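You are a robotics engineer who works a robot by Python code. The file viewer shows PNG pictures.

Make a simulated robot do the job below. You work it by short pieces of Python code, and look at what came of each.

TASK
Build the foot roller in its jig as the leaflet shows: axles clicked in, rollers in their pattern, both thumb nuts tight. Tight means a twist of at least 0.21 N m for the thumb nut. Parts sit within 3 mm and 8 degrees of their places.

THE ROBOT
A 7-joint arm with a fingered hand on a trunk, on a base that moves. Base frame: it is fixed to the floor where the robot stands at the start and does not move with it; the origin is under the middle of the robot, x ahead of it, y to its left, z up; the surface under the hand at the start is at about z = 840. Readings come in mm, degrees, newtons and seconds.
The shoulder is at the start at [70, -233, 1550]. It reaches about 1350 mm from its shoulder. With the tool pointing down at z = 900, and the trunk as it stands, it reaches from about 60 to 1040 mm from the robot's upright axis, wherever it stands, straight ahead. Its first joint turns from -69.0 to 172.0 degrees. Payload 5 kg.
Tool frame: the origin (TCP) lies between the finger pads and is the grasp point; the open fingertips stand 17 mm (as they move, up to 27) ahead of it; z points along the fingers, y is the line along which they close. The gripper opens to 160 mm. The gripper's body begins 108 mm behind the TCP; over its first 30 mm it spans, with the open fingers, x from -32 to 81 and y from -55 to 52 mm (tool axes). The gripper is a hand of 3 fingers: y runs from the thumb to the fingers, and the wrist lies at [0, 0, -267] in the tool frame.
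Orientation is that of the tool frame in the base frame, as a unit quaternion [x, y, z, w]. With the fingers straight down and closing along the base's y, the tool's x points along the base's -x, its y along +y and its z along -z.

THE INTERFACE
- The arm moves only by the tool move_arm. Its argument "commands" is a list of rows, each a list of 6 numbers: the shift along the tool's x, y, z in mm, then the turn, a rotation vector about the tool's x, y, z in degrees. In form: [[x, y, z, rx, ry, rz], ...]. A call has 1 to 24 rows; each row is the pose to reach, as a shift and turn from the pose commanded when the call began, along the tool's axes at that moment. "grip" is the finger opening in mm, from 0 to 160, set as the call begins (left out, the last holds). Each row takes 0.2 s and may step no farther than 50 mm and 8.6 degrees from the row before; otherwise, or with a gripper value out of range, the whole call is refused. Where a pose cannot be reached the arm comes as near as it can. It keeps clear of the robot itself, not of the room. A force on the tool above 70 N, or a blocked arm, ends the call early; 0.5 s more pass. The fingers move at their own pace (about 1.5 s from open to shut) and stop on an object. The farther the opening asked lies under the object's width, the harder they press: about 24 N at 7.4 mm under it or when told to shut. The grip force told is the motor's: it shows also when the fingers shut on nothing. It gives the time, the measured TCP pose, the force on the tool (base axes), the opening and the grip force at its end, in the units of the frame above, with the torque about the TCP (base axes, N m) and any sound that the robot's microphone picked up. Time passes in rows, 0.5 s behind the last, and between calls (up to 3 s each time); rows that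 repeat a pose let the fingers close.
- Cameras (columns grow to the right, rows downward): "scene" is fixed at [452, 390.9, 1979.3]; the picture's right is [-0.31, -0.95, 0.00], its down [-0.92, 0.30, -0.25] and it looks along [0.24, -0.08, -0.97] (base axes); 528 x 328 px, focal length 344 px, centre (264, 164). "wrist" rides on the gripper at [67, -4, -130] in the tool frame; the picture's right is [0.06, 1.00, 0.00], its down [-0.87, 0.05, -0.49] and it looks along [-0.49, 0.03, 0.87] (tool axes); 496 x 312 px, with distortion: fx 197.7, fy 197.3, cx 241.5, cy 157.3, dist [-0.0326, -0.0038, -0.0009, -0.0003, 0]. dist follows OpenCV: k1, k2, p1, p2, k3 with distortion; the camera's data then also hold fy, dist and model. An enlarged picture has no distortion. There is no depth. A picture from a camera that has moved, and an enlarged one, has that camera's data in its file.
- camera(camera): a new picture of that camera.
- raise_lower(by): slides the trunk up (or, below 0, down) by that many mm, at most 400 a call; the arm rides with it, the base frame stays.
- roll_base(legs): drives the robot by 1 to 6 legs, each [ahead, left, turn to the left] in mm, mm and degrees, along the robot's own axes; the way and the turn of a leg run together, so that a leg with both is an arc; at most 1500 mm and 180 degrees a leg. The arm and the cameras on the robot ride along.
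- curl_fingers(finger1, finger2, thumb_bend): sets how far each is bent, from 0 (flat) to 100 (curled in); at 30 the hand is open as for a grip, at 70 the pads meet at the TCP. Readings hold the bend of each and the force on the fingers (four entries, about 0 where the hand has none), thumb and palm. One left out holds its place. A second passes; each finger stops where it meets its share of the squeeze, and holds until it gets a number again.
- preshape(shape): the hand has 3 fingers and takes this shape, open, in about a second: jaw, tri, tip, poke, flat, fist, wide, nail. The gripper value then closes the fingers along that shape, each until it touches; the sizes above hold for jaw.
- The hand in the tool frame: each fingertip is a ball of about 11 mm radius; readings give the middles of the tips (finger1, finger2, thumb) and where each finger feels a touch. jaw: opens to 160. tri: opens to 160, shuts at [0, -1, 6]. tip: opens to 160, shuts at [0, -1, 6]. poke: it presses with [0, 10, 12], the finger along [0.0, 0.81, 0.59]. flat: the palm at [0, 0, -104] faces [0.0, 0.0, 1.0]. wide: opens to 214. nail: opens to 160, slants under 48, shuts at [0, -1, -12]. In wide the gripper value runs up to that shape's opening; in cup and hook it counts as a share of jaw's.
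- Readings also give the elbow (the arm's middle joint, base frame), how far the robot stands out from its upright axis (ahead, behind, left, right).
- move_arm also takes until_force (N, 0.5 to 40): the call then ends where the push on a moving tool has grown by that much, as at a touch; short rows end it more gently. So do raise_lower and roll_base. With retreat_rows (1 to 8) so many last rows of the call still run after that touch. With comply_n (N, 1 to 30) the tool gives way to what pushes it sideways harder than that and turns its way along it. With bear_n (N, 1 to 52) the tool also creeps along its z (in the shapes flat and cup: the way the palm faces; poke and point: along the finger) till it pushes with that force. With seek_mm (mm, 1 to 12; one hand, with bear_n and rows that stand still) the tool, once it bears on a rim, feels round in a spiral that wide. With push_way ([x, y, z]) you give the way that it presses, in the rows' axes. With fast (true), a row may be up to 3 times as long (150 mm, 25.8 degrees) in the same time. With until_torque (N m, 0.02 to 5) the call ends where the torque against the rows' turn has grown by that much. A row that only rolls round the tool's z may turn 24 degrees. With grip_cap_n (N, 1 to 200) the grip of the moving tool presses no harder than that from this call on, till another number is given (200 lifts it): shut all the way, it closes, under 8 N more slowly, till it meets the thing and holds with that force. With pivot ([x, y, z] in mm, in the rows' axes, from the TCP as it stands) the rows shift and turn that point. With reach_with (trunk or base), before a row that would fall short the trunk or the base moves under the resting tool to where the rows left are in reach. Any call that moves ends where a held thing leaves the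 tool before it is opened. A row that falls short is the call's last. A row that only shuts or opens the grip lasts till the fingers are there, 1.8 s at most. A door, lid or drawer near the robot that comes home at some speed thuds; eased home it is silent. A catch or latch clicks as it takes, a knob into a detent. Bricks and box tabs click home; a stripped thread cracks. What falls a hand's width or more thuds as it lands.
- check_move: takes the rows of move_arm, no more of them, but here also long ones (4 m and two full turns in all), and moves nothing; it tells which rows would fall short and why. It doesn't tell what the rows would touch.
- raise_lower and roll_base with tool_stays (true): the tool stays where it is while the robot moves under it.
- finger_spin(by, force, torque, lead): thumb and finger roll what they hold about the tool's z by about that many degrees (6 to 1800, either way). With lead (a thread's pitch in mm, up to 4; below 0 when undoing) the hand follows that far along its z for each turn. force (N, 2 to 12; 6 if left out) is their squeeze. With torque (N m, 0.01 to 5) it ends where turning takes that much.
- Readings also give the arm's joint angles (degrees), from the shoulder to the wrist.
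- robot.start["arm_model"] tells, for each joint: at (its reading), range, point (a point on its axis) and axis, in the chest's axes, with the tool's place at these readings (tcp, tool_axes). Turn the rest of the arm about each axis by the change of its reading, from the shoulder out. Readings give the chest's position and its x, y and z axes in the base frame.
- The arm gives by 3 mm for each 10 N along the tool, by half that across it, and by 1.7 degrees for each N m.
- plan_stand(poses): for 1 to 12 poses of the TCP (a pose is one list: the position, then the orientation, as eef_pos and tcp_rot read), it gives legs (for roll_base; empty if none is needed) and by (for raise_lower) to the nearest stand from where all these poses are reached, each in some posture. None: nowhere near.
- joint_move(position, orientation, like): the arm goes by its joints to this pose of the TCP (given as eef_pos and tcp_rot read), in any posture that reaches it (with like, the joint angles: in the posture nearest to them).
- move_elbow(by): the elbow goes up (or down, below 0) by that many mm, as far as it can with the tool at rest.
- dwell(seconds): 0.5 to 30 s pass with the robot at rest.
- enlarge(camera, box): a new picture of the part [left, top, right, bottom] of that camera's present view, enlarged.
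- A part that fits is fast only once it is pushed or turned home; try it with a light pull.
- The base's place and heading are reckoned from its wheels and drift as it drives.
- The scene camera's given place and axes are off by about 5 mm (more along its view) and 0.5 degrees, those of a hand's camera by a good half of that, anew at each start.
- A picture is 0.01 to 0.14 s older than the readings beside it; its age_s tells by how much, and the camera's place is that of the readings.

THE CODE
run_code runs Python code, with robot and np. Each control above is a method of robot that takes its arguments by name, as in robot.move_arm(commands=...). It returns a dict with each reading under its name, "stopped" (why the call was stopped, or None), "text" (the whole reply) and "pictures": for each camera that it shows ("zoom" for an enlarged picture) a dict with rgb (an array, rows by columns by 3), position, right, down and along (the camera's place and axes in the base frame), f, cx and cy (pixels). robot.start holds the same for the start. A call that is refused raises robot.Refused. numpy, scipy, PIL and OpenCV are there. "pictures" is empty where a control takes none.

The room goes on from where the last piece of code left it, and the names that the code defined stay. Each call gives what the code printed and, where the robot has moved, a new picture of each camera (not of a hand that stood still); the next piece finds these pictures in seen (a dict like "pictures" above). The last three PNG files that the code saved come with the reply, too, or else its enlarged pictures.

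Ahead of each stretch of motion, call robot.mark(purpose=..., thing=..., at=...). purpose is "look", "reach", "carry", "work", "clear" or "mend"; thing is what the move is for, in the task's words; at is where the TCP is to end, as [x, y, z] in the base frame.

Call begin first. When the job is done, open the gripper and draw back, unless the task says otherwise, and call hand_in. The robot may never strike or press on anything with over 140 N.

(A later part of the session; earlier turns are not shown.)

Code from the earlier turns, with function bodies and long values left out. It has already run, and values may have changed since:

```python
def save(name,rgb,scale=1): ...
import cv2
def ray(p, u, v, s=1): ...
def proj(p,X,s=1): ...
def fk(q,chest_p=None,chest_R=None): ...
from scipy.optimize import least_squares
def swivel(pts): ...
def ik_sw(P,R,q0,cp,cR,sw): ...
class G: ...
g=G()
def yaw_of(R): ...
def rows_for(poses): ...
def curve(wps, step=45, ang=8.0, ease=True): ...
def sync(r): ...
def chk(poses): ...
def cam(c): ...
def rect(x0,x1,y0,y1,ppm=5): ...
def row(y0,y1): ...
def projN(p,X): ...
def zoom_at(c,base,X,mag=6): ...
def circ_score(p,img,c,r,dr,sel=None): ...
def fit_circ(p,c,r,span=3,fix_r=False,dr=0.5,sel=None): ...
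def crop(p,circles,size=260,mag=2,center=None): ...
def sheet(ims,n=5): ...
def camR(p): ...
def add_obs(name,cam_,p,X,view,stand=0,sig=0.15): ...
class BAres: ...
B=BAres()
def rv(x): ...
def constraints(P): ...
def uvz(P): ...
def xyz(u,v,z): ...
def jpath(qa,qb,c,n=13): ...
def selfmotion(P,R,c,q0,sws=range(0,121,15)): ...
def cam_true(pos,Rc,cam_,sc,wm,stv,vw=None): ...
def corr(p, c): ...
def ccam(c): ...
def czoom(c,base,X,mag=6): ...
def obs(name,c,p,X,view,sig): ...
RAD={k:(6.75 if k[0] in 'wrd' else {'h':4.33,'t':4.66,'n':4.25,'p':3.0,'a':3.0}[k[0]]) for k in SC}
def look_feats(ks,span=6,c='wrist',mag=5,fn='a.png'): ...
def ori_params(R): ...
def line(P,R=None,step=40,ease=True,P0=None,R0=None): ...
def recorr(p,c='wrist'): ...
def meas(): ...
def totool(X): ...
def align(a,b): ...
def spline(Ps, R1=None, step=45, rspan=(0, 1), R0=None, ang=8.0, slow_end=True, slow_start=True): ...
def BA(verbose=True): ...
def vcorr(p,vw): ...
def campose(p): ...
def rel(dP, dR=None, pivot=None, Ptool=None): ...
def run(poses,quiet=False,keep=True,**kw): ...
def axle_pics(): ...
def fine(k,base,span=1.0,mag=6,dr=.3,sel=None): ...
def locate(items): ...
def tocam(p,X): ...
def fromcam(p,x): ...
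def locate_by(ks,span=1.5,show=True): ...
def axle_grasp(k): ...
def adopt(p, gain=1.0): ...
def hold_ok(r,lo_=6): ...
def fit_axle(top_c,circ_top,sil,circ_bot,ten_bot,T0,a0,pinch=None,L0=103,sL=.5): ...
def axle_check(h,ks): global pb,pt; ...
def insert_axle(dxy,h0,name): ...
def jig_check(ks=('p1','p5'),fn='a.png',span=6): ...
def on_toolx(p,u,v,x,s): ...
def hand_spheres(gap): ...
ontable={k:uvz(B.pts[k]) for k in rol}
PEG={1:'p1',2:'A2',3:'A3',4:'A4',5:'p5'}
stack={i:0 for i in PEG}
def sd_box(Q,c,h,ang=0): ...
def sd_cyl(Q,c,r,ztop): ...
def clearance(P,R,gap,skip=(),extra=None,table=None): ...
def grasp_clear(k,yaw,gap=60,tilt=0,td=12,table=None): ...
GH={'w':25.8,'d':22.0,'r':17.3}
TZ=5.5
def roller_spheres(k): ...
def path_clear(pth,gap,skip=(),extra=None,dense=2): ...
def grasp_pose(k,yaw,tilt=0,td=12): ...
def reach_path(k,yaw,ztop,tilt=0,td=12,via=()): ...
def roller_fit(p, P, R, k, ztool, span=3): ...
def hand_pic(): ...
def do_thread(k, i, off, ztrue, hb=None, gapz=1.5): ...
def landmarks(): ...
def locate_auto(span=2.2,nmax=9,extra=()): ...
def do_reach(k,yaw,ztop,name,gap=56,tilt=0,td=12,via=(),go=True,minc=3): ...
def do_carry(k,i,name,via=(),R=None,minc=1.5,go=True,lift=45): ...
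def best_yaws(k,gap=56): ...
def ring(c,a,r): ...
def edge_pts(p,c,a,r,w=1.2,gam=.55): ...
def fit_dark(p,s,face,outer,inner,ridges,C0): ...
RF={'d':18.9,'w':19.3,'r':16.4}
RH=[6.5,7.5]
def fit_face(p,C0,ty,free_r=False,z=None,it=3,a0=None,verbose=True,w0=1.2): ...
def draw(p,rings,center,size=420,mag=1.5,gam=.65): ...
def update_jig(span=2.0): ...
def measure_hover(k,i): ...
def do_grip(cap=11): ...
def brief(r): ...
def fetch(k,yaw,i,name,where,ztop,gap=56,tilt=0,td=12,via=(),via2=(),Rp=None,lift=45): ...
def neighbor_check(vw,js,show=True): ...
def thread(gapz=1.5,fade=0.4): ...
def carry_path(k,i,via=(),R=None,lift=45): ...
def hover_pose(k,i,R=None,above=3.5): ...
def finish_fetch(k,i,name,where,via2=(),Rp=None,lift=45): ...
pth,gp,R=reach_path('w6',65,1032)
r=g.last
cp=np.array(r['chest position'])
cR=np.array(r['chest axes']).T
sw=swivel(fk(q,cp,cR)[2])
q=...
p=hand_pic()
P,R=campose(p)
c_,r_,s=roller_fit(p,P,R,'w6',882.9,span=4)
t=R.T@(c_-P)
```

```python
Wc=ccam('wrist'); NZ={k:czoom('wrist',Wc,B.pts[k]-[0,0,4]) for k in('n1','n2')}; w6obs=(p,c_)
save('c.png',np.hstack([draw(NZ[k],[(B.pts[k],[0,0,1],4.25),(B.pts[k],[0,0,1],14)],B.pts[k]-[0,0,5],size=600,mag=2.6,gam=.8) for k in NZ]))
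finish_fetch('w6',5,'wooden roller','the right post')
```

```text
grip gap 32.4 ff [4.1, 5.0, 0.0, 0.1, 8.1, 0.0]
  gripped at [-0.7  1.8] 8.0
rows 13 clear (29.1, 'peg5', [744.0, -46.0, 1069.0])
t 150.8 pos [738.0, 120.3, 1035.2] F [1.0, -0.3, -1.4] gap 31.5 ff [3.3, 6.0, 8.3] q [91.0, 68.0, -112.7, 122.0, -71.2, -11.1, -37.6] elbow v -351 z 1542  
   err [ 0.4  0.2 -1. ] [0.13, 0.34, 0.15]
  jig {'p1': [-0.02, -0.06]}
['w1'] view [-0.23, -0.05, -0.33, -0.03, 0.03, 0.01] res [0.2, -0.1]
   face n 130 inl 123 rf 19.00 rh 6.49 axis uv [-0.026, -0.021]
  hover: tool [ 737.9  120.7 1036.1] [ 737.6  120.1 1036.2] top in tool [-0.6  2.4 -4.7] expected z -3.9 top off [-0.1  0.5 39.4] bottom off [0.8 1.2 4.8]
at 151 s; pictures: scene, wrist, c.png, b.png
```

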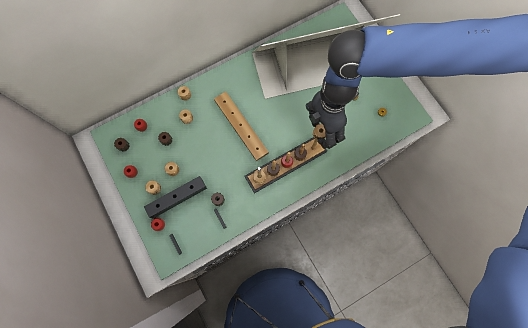

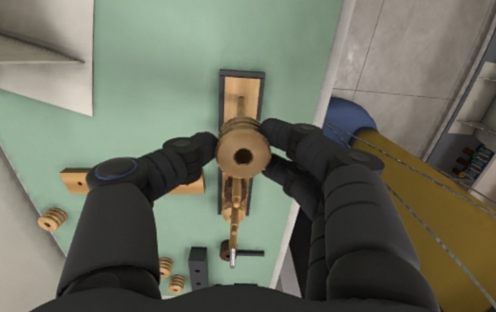

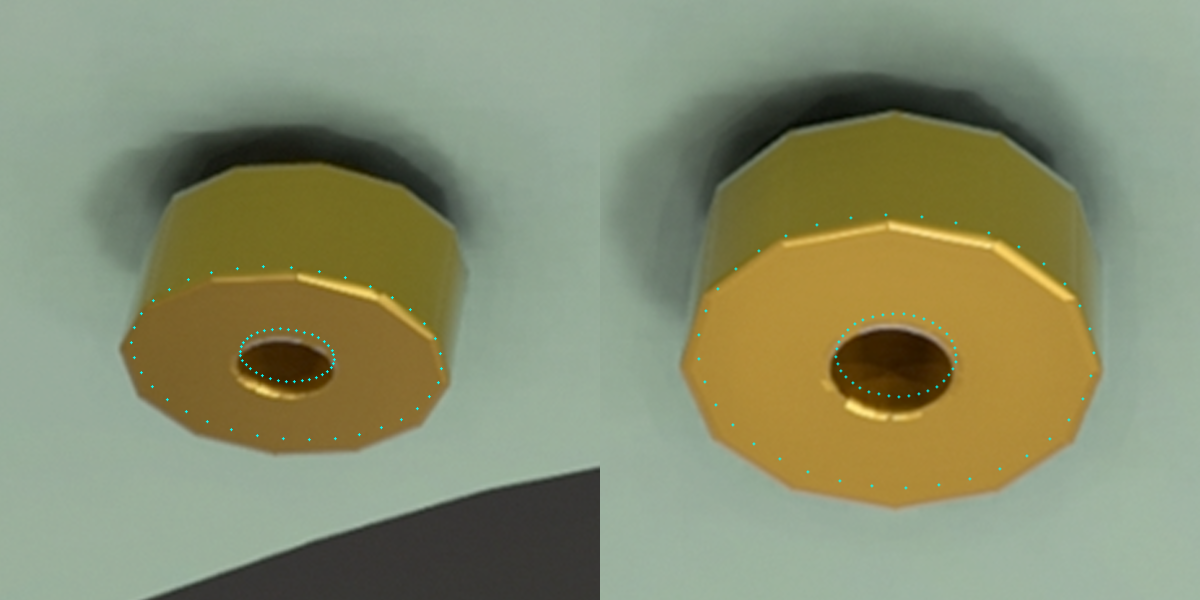

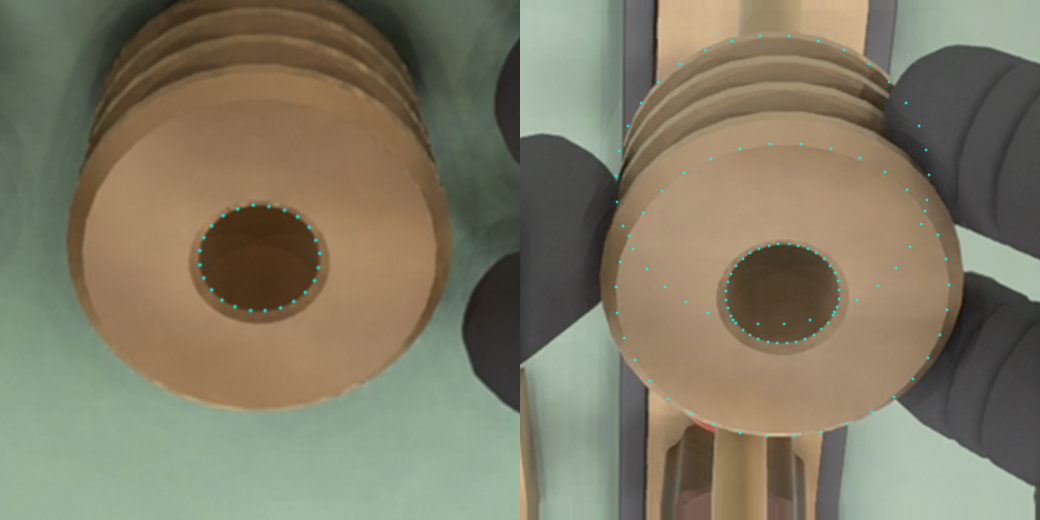

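```python
neighbor_check(g.hp['vw'],[1,2],show=False)
thread(gapz=3)
for k in ontable: best_yaws(k)
Sc=ccam('scene'); ps=czoom('scene',Sc,B.pts['h3'],4); save('a.png',ps['rgb'],2)
```

```text
nb p1 [0.56, -0.3] 4.2
  nb A2 [0.58, 0.3] 4.3
t 156.9 pos [738.1, 121.5, 901.0] F [0.7, 0.3, -0.4] gap 33.3 ff [2.3, 5.0, 5.9] q [80.4, 62.1, -116.9, 112.4, -60.2, -17.1, -42.5] elbow v -324 z 1486  
   err [0.3 1.7 0.2] [0.09, -0.07, -0.08]
['t5', 't2', 't1'] view [-0.61, -0.32, 0.23, 0.01, -0.01, 0.0] res [0.3, 0.0, 0.1, -0.0, -0.4, -0.0]
  down: actual-commanded [ 1.1 -0.   0.8]
w1 -3:0 7:-1 17:-1 27:0 37:3 47:6 57:1 67:-3 77:-9 87:-13 97:-15 107:-15 117:-13 127:-9 137:-3 147:-4 157:-11 167:-16 177:-19 187:-21 197:-20 207:-17
w2 -3:22 7:17 17:15 27:17 37:17 47:15 57:13 67:8 77:6 87:6 97:10 107:17 117:24 127:33 137:41 147:50 157:51 167:43 177:35 187:28 197:23 207:20
w3 -3:2 7:-3 17:-4 27:-0 37:-2 47:-4 57:-1 67:6 77:5 87:5 97:6 107:6 117:5 127:6 137:8 147:12 157:17 167:24 177:16 187:9 197:4 207:1
w4 -3:16 7:9 17:4 27:1 37:-1 47:-8 57:-14 67:-14 77:-14 87:-15 97:-14 107:-14 117:-15 127:-14 137:-14 147:-14 157:-8 167:-1 177:2 187:-3 197:-4 207:-0
r1 -3:9 7:4 17:2 27:4 37:4 47:2 57:3 67:8 77:16 87:19 97:17 107:14 117:12 127:14 137:14 147:12 157:14 167:16 177:13 187:11 197:10 207:7
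r2 -3:39 7:48 17:56 27:59 37:50 47:42 57:34 67:26 77:21 87:17 97:11 107:8 117:7 127:11 137:8 147:7 157:10 167:17 177:25 187:34 197:43 207:46
r3 -3:14 7:20 17:11 27:2 37:-6 47:-11 57:-17 67:-18 77:-22 87:-23 97:-23 107:-18 117:-11 127:-4 137:2 147:4 157:6 167:10 177:16 187:6 197:-3 207:-12
d1 -3:23 7:16 17:10 27:7 37:7 47:10 57:15 67:15 77:12 87:14 97:15 107:12 117:13 127:17 137:24 147:32 157:26 167:17 177:9 187:4 197:2 207:4
d2 -3:25 7:28 17:23 27:20 37:20 47:22 57:24 67:21 77:21 87:25 97:21 107:21 117:20 127:17 137:17 147:20 157:25 167:29 177:22 187:17 197:15 207:17
d4 -3:13 7:8 17:4 27:2 37:1 47:1 57:1 67:2 77:1 87:1 97:1 107:-3 117:-8 127:-5 137:-1 147:4 157:11 167:19 177:24 187:19 197:13 207:8
at 157 s; pictures: scene, wrist, a.png
```

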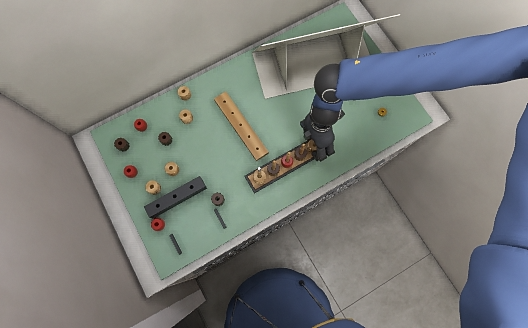

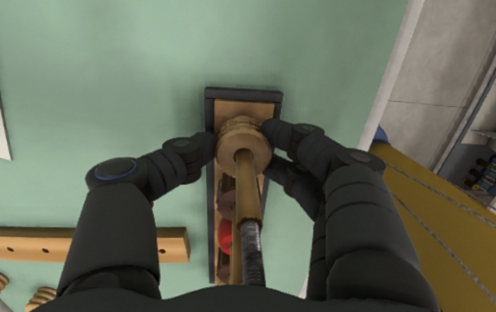

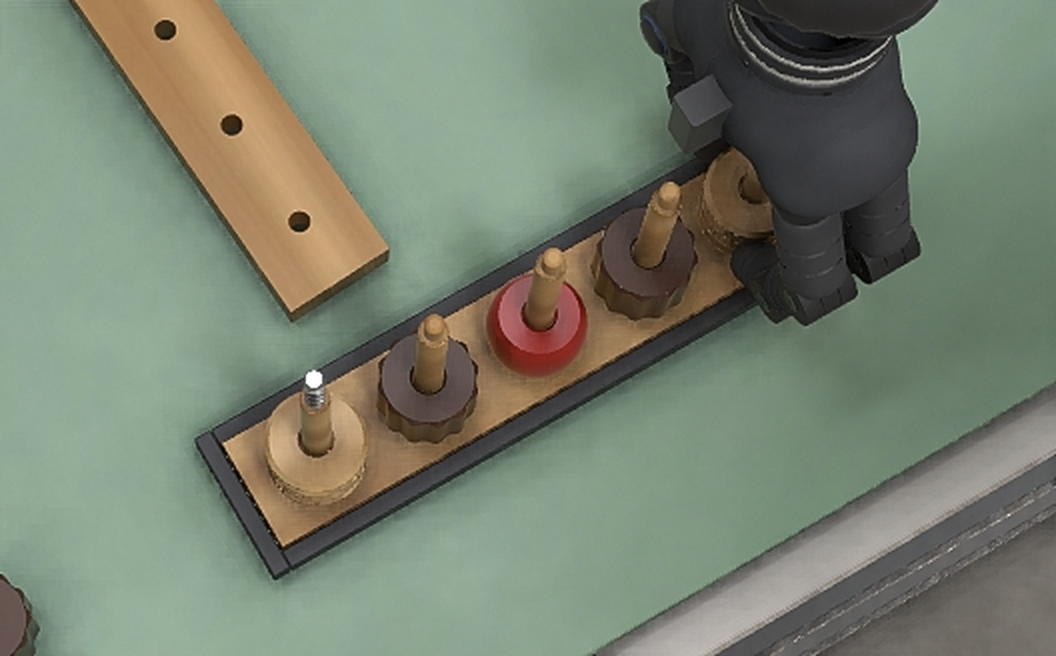

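```python
g.P=g.P+[.4,0,0]
fetch('r3',8,1,'red roller','the left post',1034,via=[xyz(762,200,1048),xyz(774,440,985)],lift=55)
```

```text
rows 19 clear (18.6, 'rack', [777.0, 528.0, 871.0]) (18.6, 'rack')
t 162.9 pos [652.5, 678.2, 871.4] F [0.3, 0.6, 0.3] gap 55.8 ff [0.0, 0.1, 0.0] q [75.3, 5.8, -111.9, 94.3, -67.9, -16.5, 92.6] elbow v 138 z 1396  
   err [1.3 1.  0. ] [-0.11, -0.01, 0.02]
  before grip: tool [653.4 677.6 870.5] [651.2 677.2 871.4] roller in tool [  3.9   0.4 -12.4] 7.3
  grip gap 33.4 ff [5.9, 3.7, 0.0, 0.0, 9.0, 0.0]
  gripped at [4.2 1.9] 6.9
rows 16 clear (4.1, 'rack', [777.0, 528.0, 882.0])
t 168.9 pos [694.0, 329.0, 1027.8] F [-0.2, -0.2, 0.0] gap 32.9 ff [6.3, 3.8, 9.3] q [94.5, 43.0, -120.0, 126.0, -66.0, -13.1, -9.9] elbow v -201 z 1571  
   err [-0.1  0.5  0.1] [0.02, -0.16, -0.25]
  jig {'p5': [0.01, -0.44]}
['t5', 't4', 't3', 't2', 't1', 'w2', 'w4', 'r1'] view [0.11, -1.14, 0.01, 0.02, 0.0, -0.05] res [-0.5, -0.1, 0.4, 0.0, 0.1, -0.3, 0.1, -0.1, 0.2, -0.1, -0.1, 0.0, -0.2, 0.1, -0.2, 0.6]
   face n 119 inl 111 rf 16.40 rh 6.55 axis uv [-0.015, -0.013]
  hover: tool [ 694.4  328.9 1027.7] [ 694.1  328.5 1027.7] top in tool [  5.    1.8 -14.2] expected z -13.0 top off [ 0.4  0.  40.5] bottom off [0.9 0.5 5.9]
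  nb A2 [-0.09, 0.25] 7.1
at 169 s; pictures: scene, wrist, b.png
```

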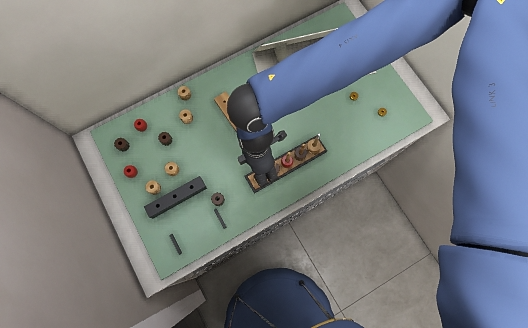

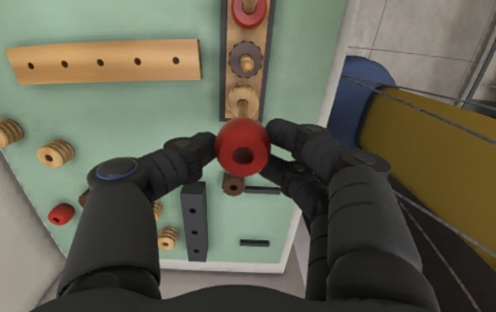

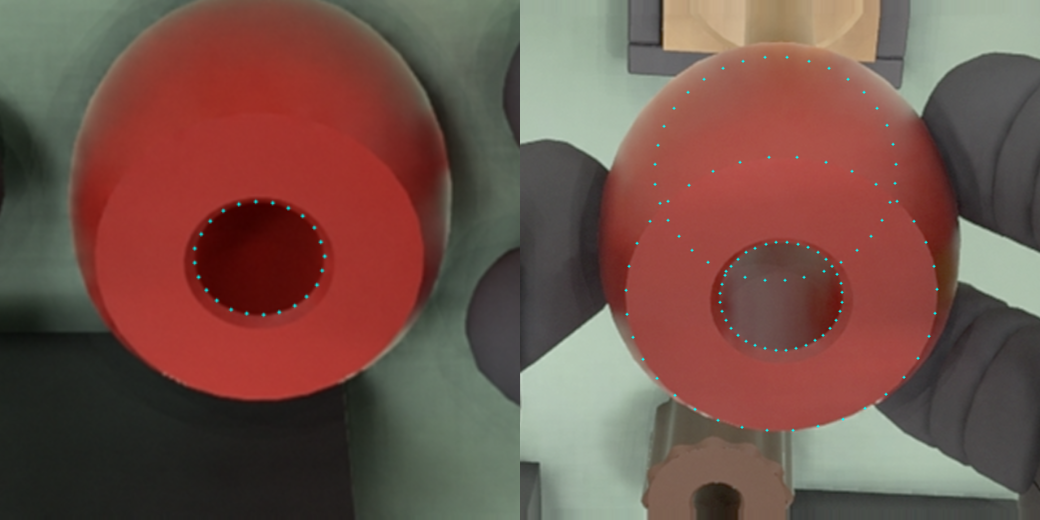

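```python
Wc=ccam('wrist')
for k,ty in [('A2','d'),('p1','w')]:
    X=np.r_[B.pts[k][:2],902.3]; p=vcorr(czoom('wrist',Wc,X,5),g.hp['vw']); c_,r_,s=fit_circ(p,X,RF[ty],span=1.2,dr=.3); print(k,uvz(c_-X),round(r_,2),'-> z',p['position'][2]-(p['position'][2]-902.3)*RF[ty]/r_)
thread()
fetch('w3',160,2,'wooden roller','the second axle',1032)
```

```text
A2 [-0.2  0.3  0. ] 18.79 -> z 902.1837673188686
p1 [0.3 0.1 0. ] 18.95 -> z 901.6685344572392
t 173.8 pos [693.0, 330.5, 923.8] F [-0.4, -0.3, 0.1] gap 32.9 ff [6.4, 4.0, 9.3] q [86.3, 40.2, -123.3, 118.3, -59.9, -18.2, -15.3] elbow v -178 z 1502  
   err [-0.6  2.2 -0.4] [0.16, 0.06, -0.17]
['t5', 't4', 't3', 'd4'] view [-1.02, -0.62, 0.42, 0.01, 0.04, -0.02] res [0.0, -0.1, 0.4, 0.0, -0.2, -0.4, 0.1, 0.5]
  down: actual-commanded [ 0.2  0.6 -0.3]
rows 13 clear (20.0, 'rack', [919.0, 411.0, 880.0]) (20.0, 'rack')
t 178.4 pos [814.6, 590.9, 879.9] F [0.4, 0.4, -0.6] gap 55.7 ff [0.0, 0.0, 0.0] q [85.2, 11.8, -123.1, 87.3, -55.6, -3.6, -71.7] elbow v 76 z 1488  
   err [-0.3 -0.4  0. ] [0.23, -0.04, -0.15]
  before grip: tool [814.9 591.4 880.4] [814.9 591.3 879.9] roller in tool [-1.7  0.1 -2.5] 8.2
  grip gap 33.0 ff [3.0, 3.5, 0.0, 0.0, 6.5, 0.1]
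  gripped at [-1.9  1.7] 7.5
rows 12 clear (15.5, 'peg1', [774.0, 166.0, 1049.0])
t 183.7 pos [705.5, 271.8, 1018.3] F [0.0, -0.3, -0.2] gap 32.0 ff [4.6, 4.6, 8.9] q [94.8, 49.3, -121.7, 125.4, -65.1, -13.5, -17.1] elbow v -244 z 1566  
   err [-0.4  0.7 -0.1] [-0.16, -0.02, -0.17]
  jig {'p1': [-0.02, 0.28], 'p5': [0.01, 0.14]}
['t5', 't4', 't3', 't2', 't1', 'w2', 'w4'] view [-1.19, 0.24, -0.75, -0.0, 0.07, -0.03] res [-0.2, 0.2, 0.4, 0.1, 0.2, -0.1, -0.1, -0.2, 0.1, 0.0, -0.2, 0.1, -0.2, -0.2]
   face n 124 inl 112 rf 19.00 rh 6.51 axis uv [-0.019, -0.013]
  hover: tool [ 706.5  272.4 1018.7] [ 705.9  271.1 1018.4] top in tool [-1.4  1.9 -4.3] expected z -3.7 top off [ 0.7  0.5 39.5] bottom off [1.3 0.9 4.9]
  nb A3 [-0.02, 0.11] 6.1
at 184 s; pictures: scene, wrist, b.png
```

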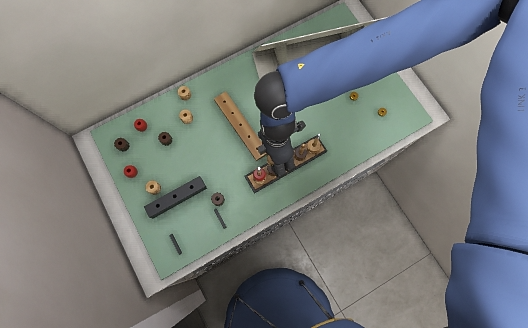

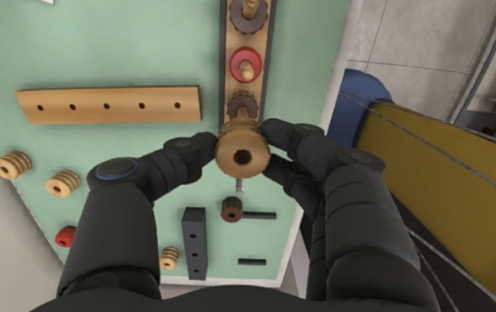

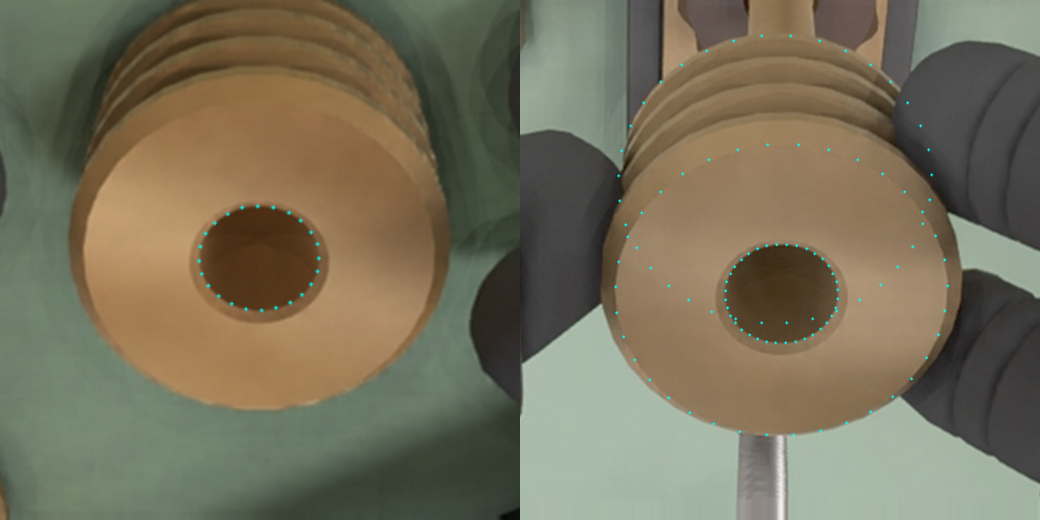

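```python
HR=34.2
thread()
fetch('d4',172,3,'dark roller','the middle axle',1032,lift=55)
```

```text
t 188.5 pos [705.3, 271.3, 931.2] F [0.1, 0.2, -0.6] gap 32.9 ff [4.9, 5.7, 10.2] q [88.0, 46.6, -124.4, 119.0, -59.5, -17.4, -21.3] elbow v -226 z 1516  
   err [-0.2  0.4 -1.8] [0.18, -0.01, -0.09]
['t5', 't4', 't3', 't2', 'd4'] view [1.0, -0.22, -0.31, -0.03, -0.05, -0.03] res [-0.3, -0.0, 0.5, 0.0, -0.1, 0.0, -0.2, 0.0, -0.2, -0.4]
  down: actual-commanded [ 0.3  0.2 -0.9]
rows 14 clear (15.9, 'peg1', [749.0, 221.0, 1024.0]) (19.9, 'peg1')
t 192.9 pos [669.2, 473.2, 875.9] F [-0.6, 0.3, -0.2] gap 56.1 ff [0.1, 0.0, 0.0] q [83.6, 22.4, -125.1, 110.7, -56.5, -18.3, -74.7] elbow v -27 z 1470  
   err [ 0.2 -1.8 -0.2] [-0.22, 0.13, -0.15]
  before grip: tool [668.9 474.5 875.4] [669.  475.  876.1] roller in tool [-1.1 -0.7 -7.5] 5.0
  grip gap 33.8 ff [0.9, 2.8, 0.0, 0.0, 3.6, 0.1]
  gripped at [-2.8  1. ] 5.6
rows 13 clear (-3.5, 'peg1', [749.0, 189.0, 1031.0])
Traceback (most recent call last):
  File "code95", line 4, in <module>
    fetch('d4',172,3,'dark roller','the middle axle',1032,lift=55)
    ~~~~~^^^^^^^^^^^^^^^^^^^^^^^^^^^^^^^^^^^^^^^^^^^^^^^^^^^^^^^^^
  File "code85", line 13, in fetch
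    finish_fetch(k,i,name,where,via2,Rp,lift)
    ~~~~~~~~~~~~^^^^^^^^^^^^^^^^^^^^^^^^^^^^^
  File "code87", line 32, in finish_fetch
    do_carry(k,i,name+' onto '+where,via2,Rp,lift=lift); measure_hover(k,i); neighbor_check(g.hp['vw'],[i+1],show=False)
    ~~~~~~~~^^^^^^^^^^^^^^^^^^^^^^^^^^^^^^^^^^^^^^^^^^^
  File "code77", line 49, in do_carry
    r=robot.check_move(commands=rows_for(pth[:24])); assert 'every row' in r['text'] and c[0]>minc, r['text']
                                                            ^^^^^^^^^^^^^^^^^^^^^^^^^^^^^^^^^^^^^^
AssertionError: every row is in reach
fingertips at the last pose, as now bent (base frame): [[694.0, 199.0, 1008.0], [684.0, 228.0, 1008.0], [743.0, 225.0, 1009.0]]
at 194 s; pictures: scene, wrist, 567_zoom.png, 572_zoom.png, 574_zoom.png
```

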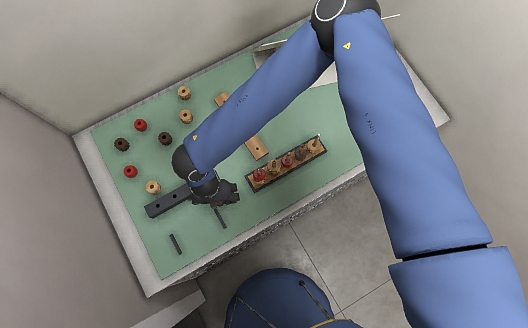

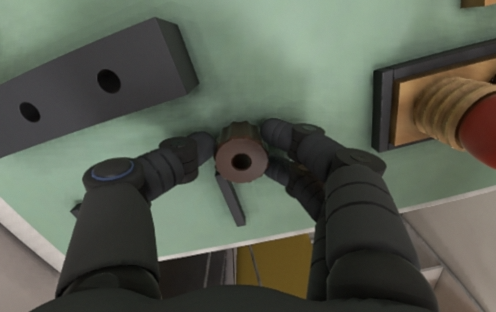

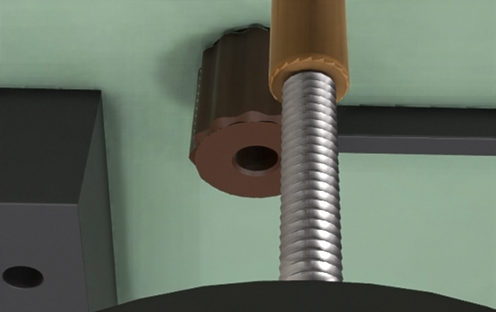

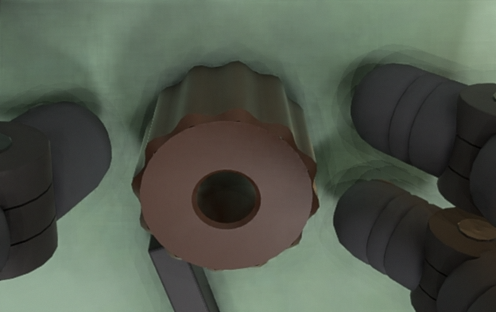

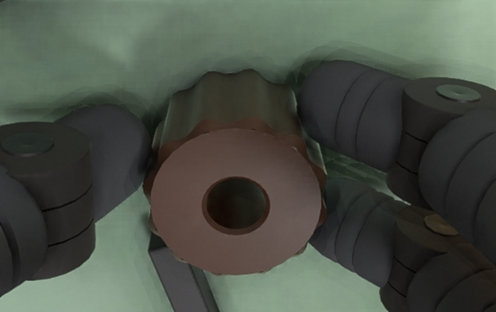

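```python
def peg_clear(pth,k,i):
    out=[]; prev=g.P; sv=dict(ontable)
    for P_,R_ in pth:
        for t in (.33,.66,1):
            X=prev*(1-t)+P_*t
            near=np.linalg.norm((X-B.pts[PEG[i]])[:2])<8
            if X[2]>g.P[2]+40: out.append(clearance(X,R_,36,(k,)+(('peg%d'%i,) if near else ()),roller_spheres(k)))
        prev=P_
    return min(out)
def carry_path(k,i,via=(),R=None,lift=45,early=75,dz=0):
    hv,R=hover_pose(k,i,R); top=max(hv[2]+30,1006+GH[k[0]]+TZ+10)+dz
    d=hv-g.P; d[2]=0; L=np.linalg.norm(d); e=d/L
    pts=[g.P,g.P+[0,0,lift]]+list(via)
    if not len(via):
        ea=min(early,L*.8)
        if L-ea>125: pts.append(np.r_[(g.P+e*(L-ea)*.4)[:2],g.P[2]+lift+(top-g.P[2]-lift)*.62])
        pts.append(np.r_[(hv-e*ea)[:2],top-3 if L>140 else top-12])
    pts+=[np.r_[(hv-e*min(18,L*.25))[:2],top+2],hv+[0,0,24],hv]
    tot=np.linalg.norm(np.diff(np.array(pts),axis=0),axis=1).sum()
    return spline(pts,R,rspan=(lift/tot,1-45/tot)),hv
def do_carry(k,i,name,via=(),R=None,minc=1.5,go=True,lift=45):
    for early,dz in [(75,0),(120,0),(160,0),(160,8),(210,8),(260,10),(260,20)]:
        pth,hv=carry_path(k,i,via,R,lift,early,dz); pc=peg_clear(pth,k,i)
        if pc[0]>=12: break
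    c=path_clear(pth[:-2],36,skip=(k,),extra=roller_spheres(k)); print('rows',len(pth),'clear',c,pc,early,dz)
    r=robot.check_move(commands=rows_for(pth[:24])); assert 'every row' in r['text'] and c[0]>minc and pc[0]>=12, r['text']
    if not go: return pth
    robot.mark(purpose='carry',thing=name,at=np.r_[hv[:2],867.8+HR*stack[i]+GH[k[0]]+TZ].round().tolist())
    r=run(pth); assert not r['stopped'] and hold_ok(r,3); ontable.pop(k,None); return r
do_carry('d4',3,'dark roller onto the middle axle',lift=55); measure_hover('d4',3); nb=neighbor_check(g.hp['vw'],[4],show=False)
```

```text
rows 13 clear (8.7, 'bar', [753.0, 327.0, 887.0]) (15.7, 'peg1') 160 8
t 197.5 pos [715.4, 218.4, 1014.1] F [0.3, -0.6, 0.2] gap 32.3 ff [3.8, 6.2, 9.0] q [95.9, 55.2, -123.8, 124.5, -63.9, -13.2, -24.5] elbow v -288 z 1568  
   err [-0.6 -0.9 -0.5] [-0.02, 0.16, 0.08]
  jig {'p1': [0.03, 0.04], 'p5': [-0.01, -0.07]}
['t4', 't3', 't2', 't1', 'w2', 'w1', 'w4'] view [0.17, -0.24, -0.72, -0.07, 0.05, -0.04] res [0.3, 0.5, -0.4, -0.3, -0.2, -0.1, 0.1, -0.0, 0.0, -0.2, 0.4, -0.5, -0.1, -0.1]
   face n 128 inl 122 rf 18.80 rh 6.53 axis uv [-0.014, 0.035]
  hover: tool [ 716.8  219.  1013.4] [ 716.   219.3 1014.6] top in tool [-3.7  2.  -8.5] expected z -8.2 top off [-0.3  0.3 38.3] bottom off [ 0.2 -0.9  4.1]
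  nb A4 [-0.07, -0.13] 6.2
at 198 s; pictures: scene, wrist, b.png
```

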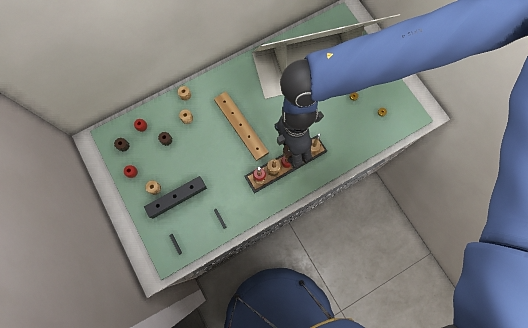

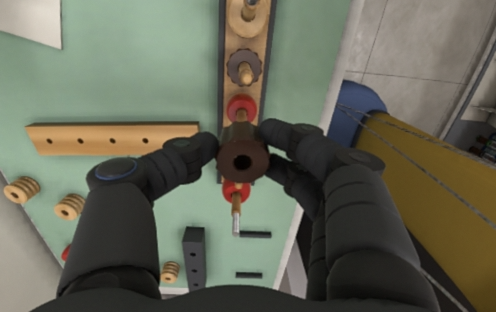

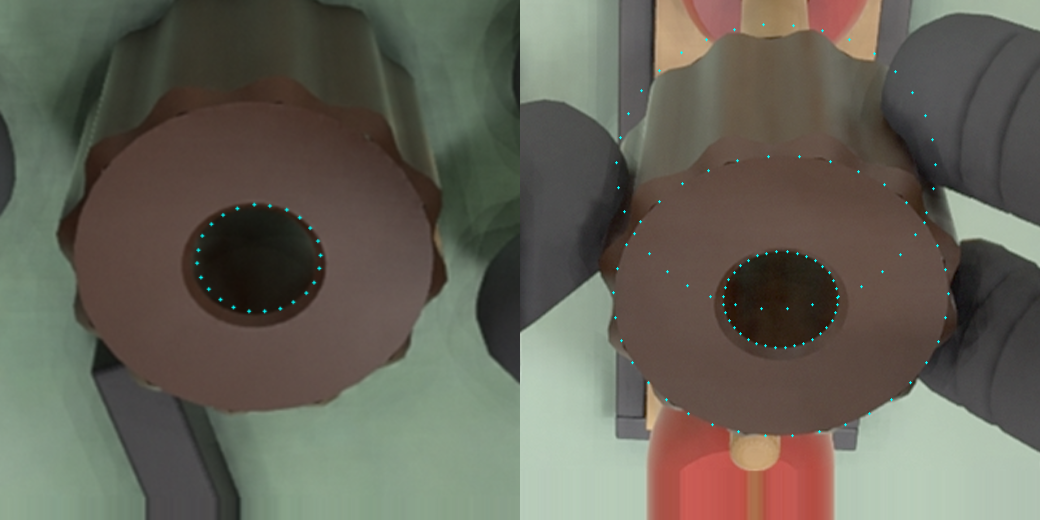

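```python
thread()
best_yaws('w4'); best_yaws('w2'); best_yaws('r2')
save('b.png',cam('scene')['rgb'])
```

```text
t 201.7 pos [716.0, 219.3, 930.5] F [0.6, -0.6, 0.2] gap 32.9 ff [3.7, 7.3, 10.5] q [88.2, 54.0, -124.9, 118.3, -56.3, -16.1, -30.5] elbow v -279 z 1519  
   err [-0.5  0.1  0.3] [-0.12, -0.24, 0.24]
['t3', 't2', 'w2'] view [-0.29, 0.39, -0.11, -0.02, 0.02, 0.03] res [0.2, 0.2, -0.4, 0.2, 0.5, -0.5]
  down: actual-commanded [ 0.1  0.1 -0.4]
w4 -3:21 7:25 17:15 27:6 37:-1 47:-8 57:-14 67:-14 77:-14 87:-15 97:-14 107:-14 117:-15 127:-14 137:-14 147:-14 157:-8 167:-1 177:7 187:15 197:25 207:20
w2 -3:22 7:17 17:15 27:17 37:17 47:15 57:13 67:8 77:6 87:6 97:10 107:17 117:24 127:33 137:41 147:50 157:51 167:43 177:35 187:28 197:23 207:20
r2 -3:39 7:48 17:56 27:59 37:50 47:42 57:34 67:26 77:21 87:17 97:11 107:8 117:7 127:11 137:8 147:7 157:10 167:17 177:25 187:34 197:43 207:46
at 202 s; pictures: scene, wrist, b.png
```

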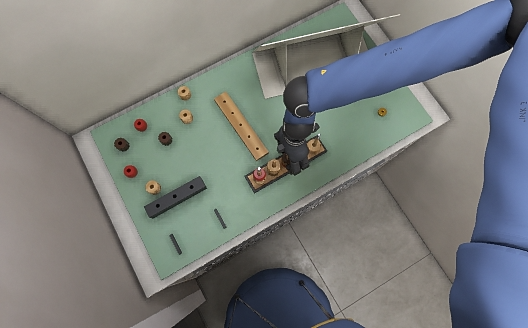

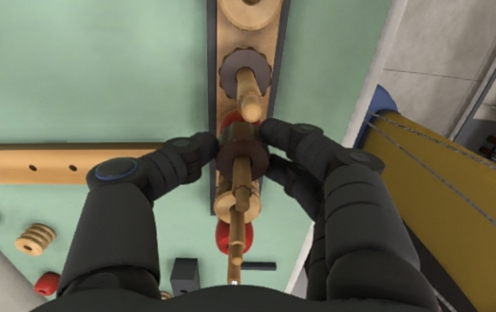

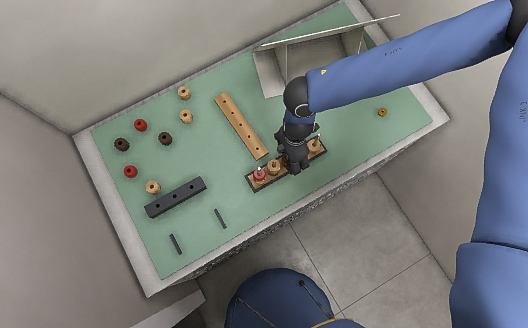

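```python
fetch('w4',10,4,'wooden roller','the fourth axle',1034,lift=55)
```

```text
rows 17 clear (22.0, 'peg1', [787.0, 185.0, 1037.0]) (22.0, 'peg1')
t 206.8 pos [772.5, 663.8, 878.0] F [0.9, -0.3, 0.1] gap 56.2 ff [0.0, 0.1, 0.1] q [77.4, 8.3, -110.6, 83.9, -66.7, -10.4, 78.1] elbow v 112 z 1417  
   err [-0.8  0.6 -1.9] [-0.22, -0.13, -0.02]
  before grip: tool [773.3 663.9 879.8] [773.3 663.2 879.9] roller in tool [ 1.4  0.6 -3.1] 7.9
  grip gap 34.2 ff [5.1, 4.2, 0.0, 0.0, 9.0, 0.0]
  gripped at [1.5 2.7] 7.4
rows 16 clear (21.6, 'peg1', [794.0, 168.0, 1035.0]) (20.9, 'peg1') 75 0
t 212.1 pos [726.2, 172.5, 1017.9] F [0.8, 0.3, -0.6] gap 34.6 ff [5.1, 4.2, 8.8] q [97.2, 60.4, -124.3, 123.5, -64.3, -12.4, -30.2] elbow v -315 z 1569  
   err [-1.3 -0.5 -0.5] [0.09, -0.07, -0.08]
  jig {'p1': [-0.04, 0.07]}
['t2', 't1', 'w1'] view [-0.11, 0.55, -0.17, -0.01, 0.04, 0.0] res [0.0, 0.6, -0.2, -0.0, 0.3, -1.3]
   face n 128 inl 115 rf 19.00 rh 6.52 axis uv [-0.019, -0.016]
  hover: tool [ 727.2  172.3 1018. ] [ 727.5  173.  1018.4] top in tool [ 2.   2.7 -5.4] expected z -4.1 top off [-0.4 -1.2 39.7] bottom off [ 0.3 -0.7  5.5]
  nb p5 [-0.19, -1.31] 13.9
at 212 s; pictures: scene, wrist, b.png
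```

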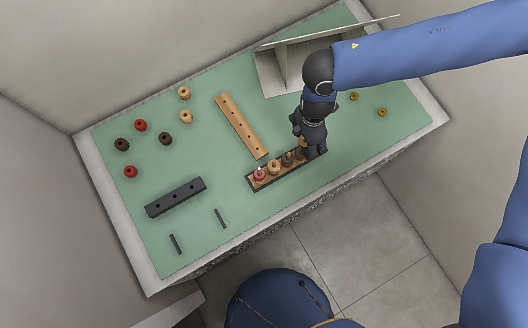

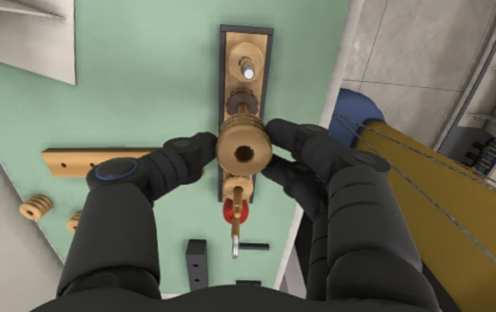

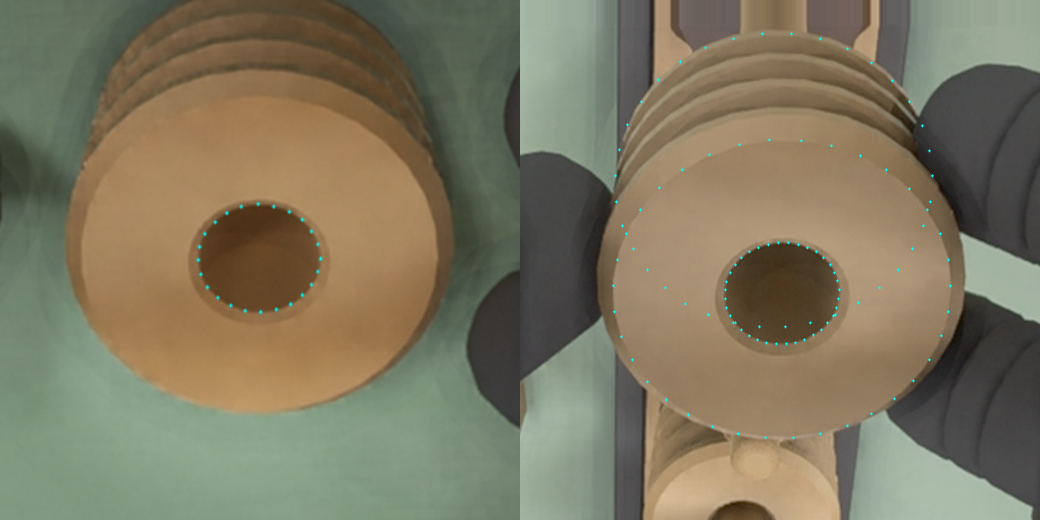

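```python
def locate_auto(span=2.2,nmax=9,extra=(),pegs=()):
    Wc=ccam('wrist'); items=[]; P,R=campose(Wc); S=hand_spheres(g.last['finger_gap']); S=np.vstack([S[S[:,2]>-100],[[0,0,12,26]]]); SX=S[:,:3]@R.T+P
    c=[]
    for k in list(extra)+landmarks():
        X=B.pts[k]; d=X-Wc['position']; L=np.linalg.norm(d); d=d/L
        if d@Wc['along']<0.3: continue
        uv=proj(Wc,X)
        if not(10<uv[0]<486 and 8<uv[1]<280): continue
        if (np.linalg.norm(np.cross(SX-Wc['position'],d),axis=1)-S[:,3]).min()<2: continue
        c.append((L*(1.6 if k[0]=='d' else 1),k))
    for L,k in sorted(c)[:nmax]:
        p,c_,s=fine(k,Wc,span=span,mag=5)
        if s>5.8: items.append((p,c_,k,.2 if k[0] in 'tp' else .5))
    for j in pegs:
        if j not in PEG: continue
        k=PEG[j]
        if k[0]=='A': B.pts['S'+k]=B.pts[k]-[0,0,12.7]; RAD['S'+k]=5.95; k='S'+k
        if not(10<proj(Wc,B.pts[k])[1]<280): continue
        p,c_,s=fine(k,Wc,span=2.6,dr=.2)
        if s>5.5: items.append((p,c_,k,.12))
    print([it[2] for it in items],end=' ')
    return locate(items) if items else np.zeros(6)
def measure_hover(k,i):
    update_jig()
    vw=locate_auto(pegs=[i+1]+([1] if i>=3 else [])); p=vcorr(corr(robot.enlarge(camera='wrist',box=[182,112,304,189])['pictures']['zoom'],'wrist'),vw); P,R=campose(p); c_,r_,s=roller_fit(p,P,R,k,P[2]+g.ztop,span=4)
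    g.C,g.a,_=fit_face(p,c_+[0,0,1],k[0],w0=1.0); g.peg_xy=B.pts[PEG[i]][:2].copy(); g.Pt=P; g.k=k; g.i=i; g.hp=p
    pg=B.pts[PEG[i]]
    print('  hover: tool',P,g.P,'top in tool',R.T@(g.C-P),'expected z %.1f'%(-g.ztop-1),'top off',uvz(g.C-pg),'bottom off',uvz(g.C-g.a*HR-pg))
    rb={'d':21.3,'w':21.3,'r':15.6}[k[0]]
    save('b.png',np.hstack([cv2.resize(g.ims[0],(520,520)),draw(p,[(g.C,g.a,RF[k[0]]),(g.C-g.a,g.a,6.5),(g.C-g.a*(31.5 if k[0]!='r' else HR),g.a,rb)],g.C-g.a*10,size=520,mag=1.6)]))
measure_hover('w4',4); neighbor_check(g.hp['vw'],[5,1])
```

```text
jig {'p1': [0.04, -0.02]}
['t2', 't1', 'w1', 'p5'] view [-0.22, 1.92, -0.62, -0.06, 0.03, -0.12] res [0.1, -0.3, -0.3, -0.4, 0.3, -0.4, 0.0, 0.6]
   face n 77 inl 76 rf 0.00 rh 6.49 axis uv [0.083, -0.759]
  hover: tool [ 727.3  173.6 1017.5] [ 727.5  173.  1018.4] top in tool [  70.3   -3.8 -131.3] expected z -4.1 top off [  6.5 -68.6 165. ] bottom off [  3.7 -42.6 142.9]
  nb p5 [0.01, -0.08] 13.3
  nb p1 [-0.06, 0.12] 5.1
at 212 s; pictures: b.png, a.png
```

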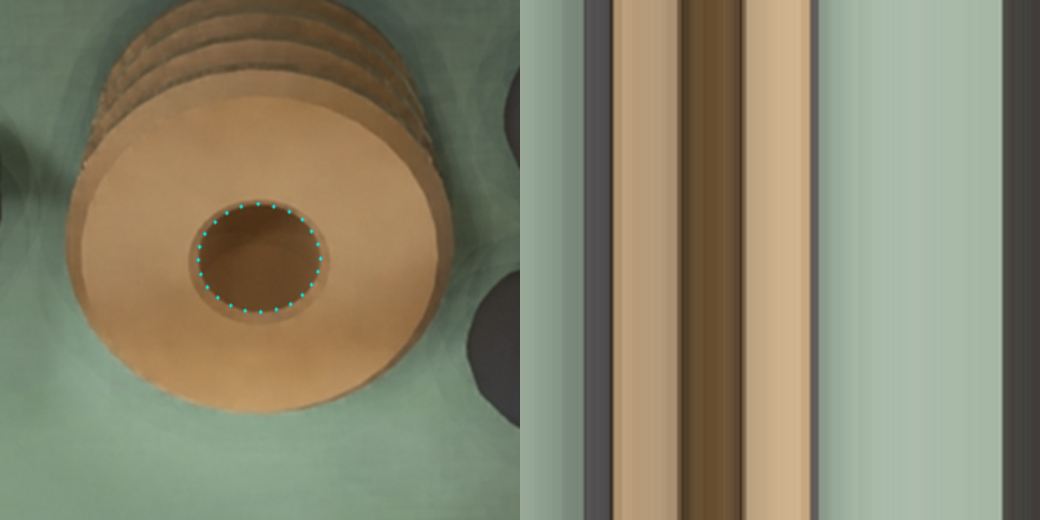

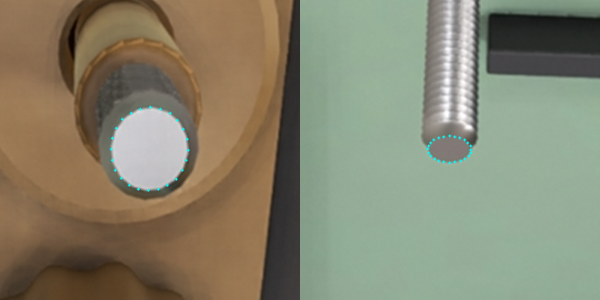

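```python
def fit_face(p,C0,ty,free_r=False,z=None,it=3,a0=None,verbose=True,w0=1.2):
    C=np.array(C0,float); C0=C.copy(); a=np.array([0,0,1.]) if a0 is None else np.array(a0); rf=RF[ty]
    for n in range(it):
        w=w0 if n==0 else .5
        E=[]
        for which,(dep,rr,ww) in enumerate([(0,rf,w),(1,RH[0],min(w,.55))]):
            uv,gr=edge_pts(p,C-a*dep,a,rr,ww)
            for q,g_ in zip(uv,gr):
                if g_>2.0: E.append((which,ray(p,*q)[1],min(g_,8)/8))
        W_=np.array([e[0] for e in E]); D=np.array([e[1] for e in E]); Wt=np.array([e[2] for e in E]); o=p['position']
        def f(x):
            a_=np.array([x[3],x[4],1.]); a_/=np.linalg.norm(a_); Cc=x[:3]-np.outer(W_,a_)
            X=o+D*(((Cc-o)@a_)/(D@a_))[:,None]; e=(np.linalg.norm(X-Cc,axis=1)-np.where(W_==0,x[5],x[6]))*Wt/.07
            e=np.sign(e)*np.sqrt(np.log1p(e*e))
            return np.r_[e,(x[5]-RF[ty])/(3 if free_r else .02),(x[6]-RH[0])/.1,0 if z is None else (x[2]-z)/.01]
        x0=np.r_[C,a[0]/a[2],a[1]/a[2],rf,RH[0]]
        s=least_squares(f,x0,bounds=(np.r_[C0-7,-.2,-.2,10,6],np.r_[C0+7,.2,.2,25,7])); C=s.x[:3]; a=np.array([s.x[3],s.x[4],1.]); a/=np.linalg.norm(a); rf=s.x[5]
    g.inl=int((np.abs(s.fun)<1.27).sum())
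    if verbose: print('   face n',len(E),'inl',g.inl,'rf %.2f rh %.2f'%(rf,s.x[6]),'axis uv',np.round(uvz(a)[:2],3).tolist())
    return C,a,rf
_thread=thread
def thread(**kw):
    bot=g.C-g.a*HR; assert np.linalg.norm(bot[:2]-g.peg_xy)<5 and g.a[2]>.995 and g.inl>80 and 1<bot[2]-B.pts[PEG[g.i]][2]<9
    return _thread(**kw)
measure_hover('w4',4)
```

```text
jig {'p1': [0.0, -0.0]}
['t2', 't1', 'w1', 'p5'] view [-0.22, 1.92, -0.62, -0.06, 0.03, -0.12] res [0.1, -0.3, -0.3, -0.4, 0.3, -0.4, 0.0, 0.6]
   face n 126 inl 112 rf 19.00 rh 6.50 axis uv [-0.018, -0.023]
  hover: tool [ 727.3  173.6 1017.5] [ 727.5  173.  1018.4] top in tool [ 2.   2.8 -5.3] expected z -4.1 top off [-0.1  0.1 39.2] bottom off [0.5 0.8 5. ]
at 212 s; pictures: b.png
```

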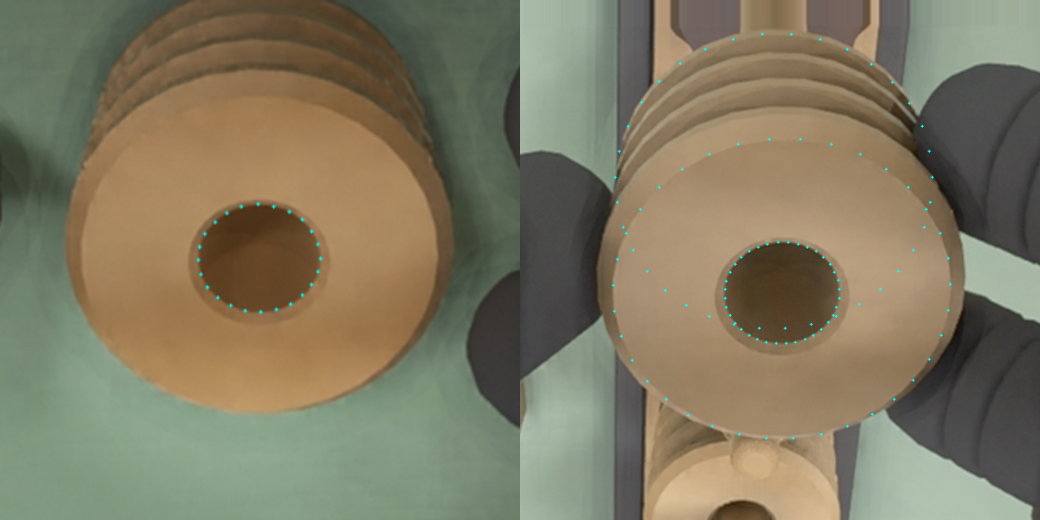

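```python
def pick_yaw(k,need=17):
    ys=sorted(range(2,200,5),key=lambda y:abs(y-102)); best=None
    for y in ys:
        c=grasp_clear(k,y,56)[0]
        if c>=need: print(k,'yaw',y,c); return y
        if best is None or c>best[0]: best=(c,y)
    print(k,'best',best); return best[1]
thread()
fetch('r2',pick_yaw('r2'),5,'red roller','the right post',1034,lift=55)
```

```text
t 216.2 pos [727.3, 172.4, 932.7] F [-1.4, 4.1, 1.6] gap 33.5 ff [6.8, 5.5, 8.9] q [86.9, 57.3, -122.2, 117.1, -60.8, -16.9, -33.3] elbow v -298 z 1512  
   err [-0.2 -0.6 -0.5] [0.01, 0.01, -0.08]
['t2', 't1', 'w2'] view [0.24, -0.59, -0.34, -0.03, 0.0, -0.04] res [0.1, -0.1, -0.1, -0.2, -0.1, 0.0]
  down: actual-commanded [ 0.6 -0.   0.2]
r2 yaw 102 17.6
rows 19 clear (15.8, 'd1', [981.0, 532.0, 871.0]) (15.8, 'd1')
t 223.5 pos [848.9, 723.2, 870.8] F [-0.6, -0.4, -0.3] gap 55.7 ff [0.1, 0.0, 0.0] q [79.2, -0.1, -114.9, 66.2, -63.2, -0.5, -20.9] elbow v 196 z 1430  
   err [-1.2 -0.1 -0.6] [-0.18, 0.14, -0.07]
  before grip: tool [849.9 723.5 870.3] [850.1 723.3 871.4] roller in tool [  0.2   1.7 -12.6] 6.1
  grip gap 31.1 ff [3.6, 3.2, 0.0, 0.0, 6.5, 0.0]
  gripped at [-0.   0.7] 5.3
rows 18 clear (28.2, 'd1', [981.0, 532.0, 883.0]) (21.7, 'peg5') 75 0
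t 228.9 pos [736.1, 121.1, 1026.6] F [0.8, 0.5, 0.1] gap 30.9 ff [6.1, 1.6, 6.6] q [95.7, 67.0, -120.3, 122.0, -67.3, -11.2, -37.4] elbow v -347 z 1558  
   err [-0.3  0.8 -1.1] [0.18, -0.14, -0.01]
  jig {'p1': [0.04, -0.42]}
['t1', 'w1'] view [0.54, -0.12, 0.23, 0.0, -0.03, -0.03] res [-0.3, -0.0, 0.2, -0.1]
   face n 132 inl 124 rf 16.40 rh 6.51 axis uv [-0.024, 0.01]
  hover: tool [ 736.8  119.6 1027.1] [ 736.4  120.3 1027.7] top in tool [ -0.1   2.4 -14.2] expected z -13.0 top off [-1.5 -0.3 39.9] bottom off [-0.7 -0.6  5.7]
at 229 s; pictures: scene, wrist, b.png
```

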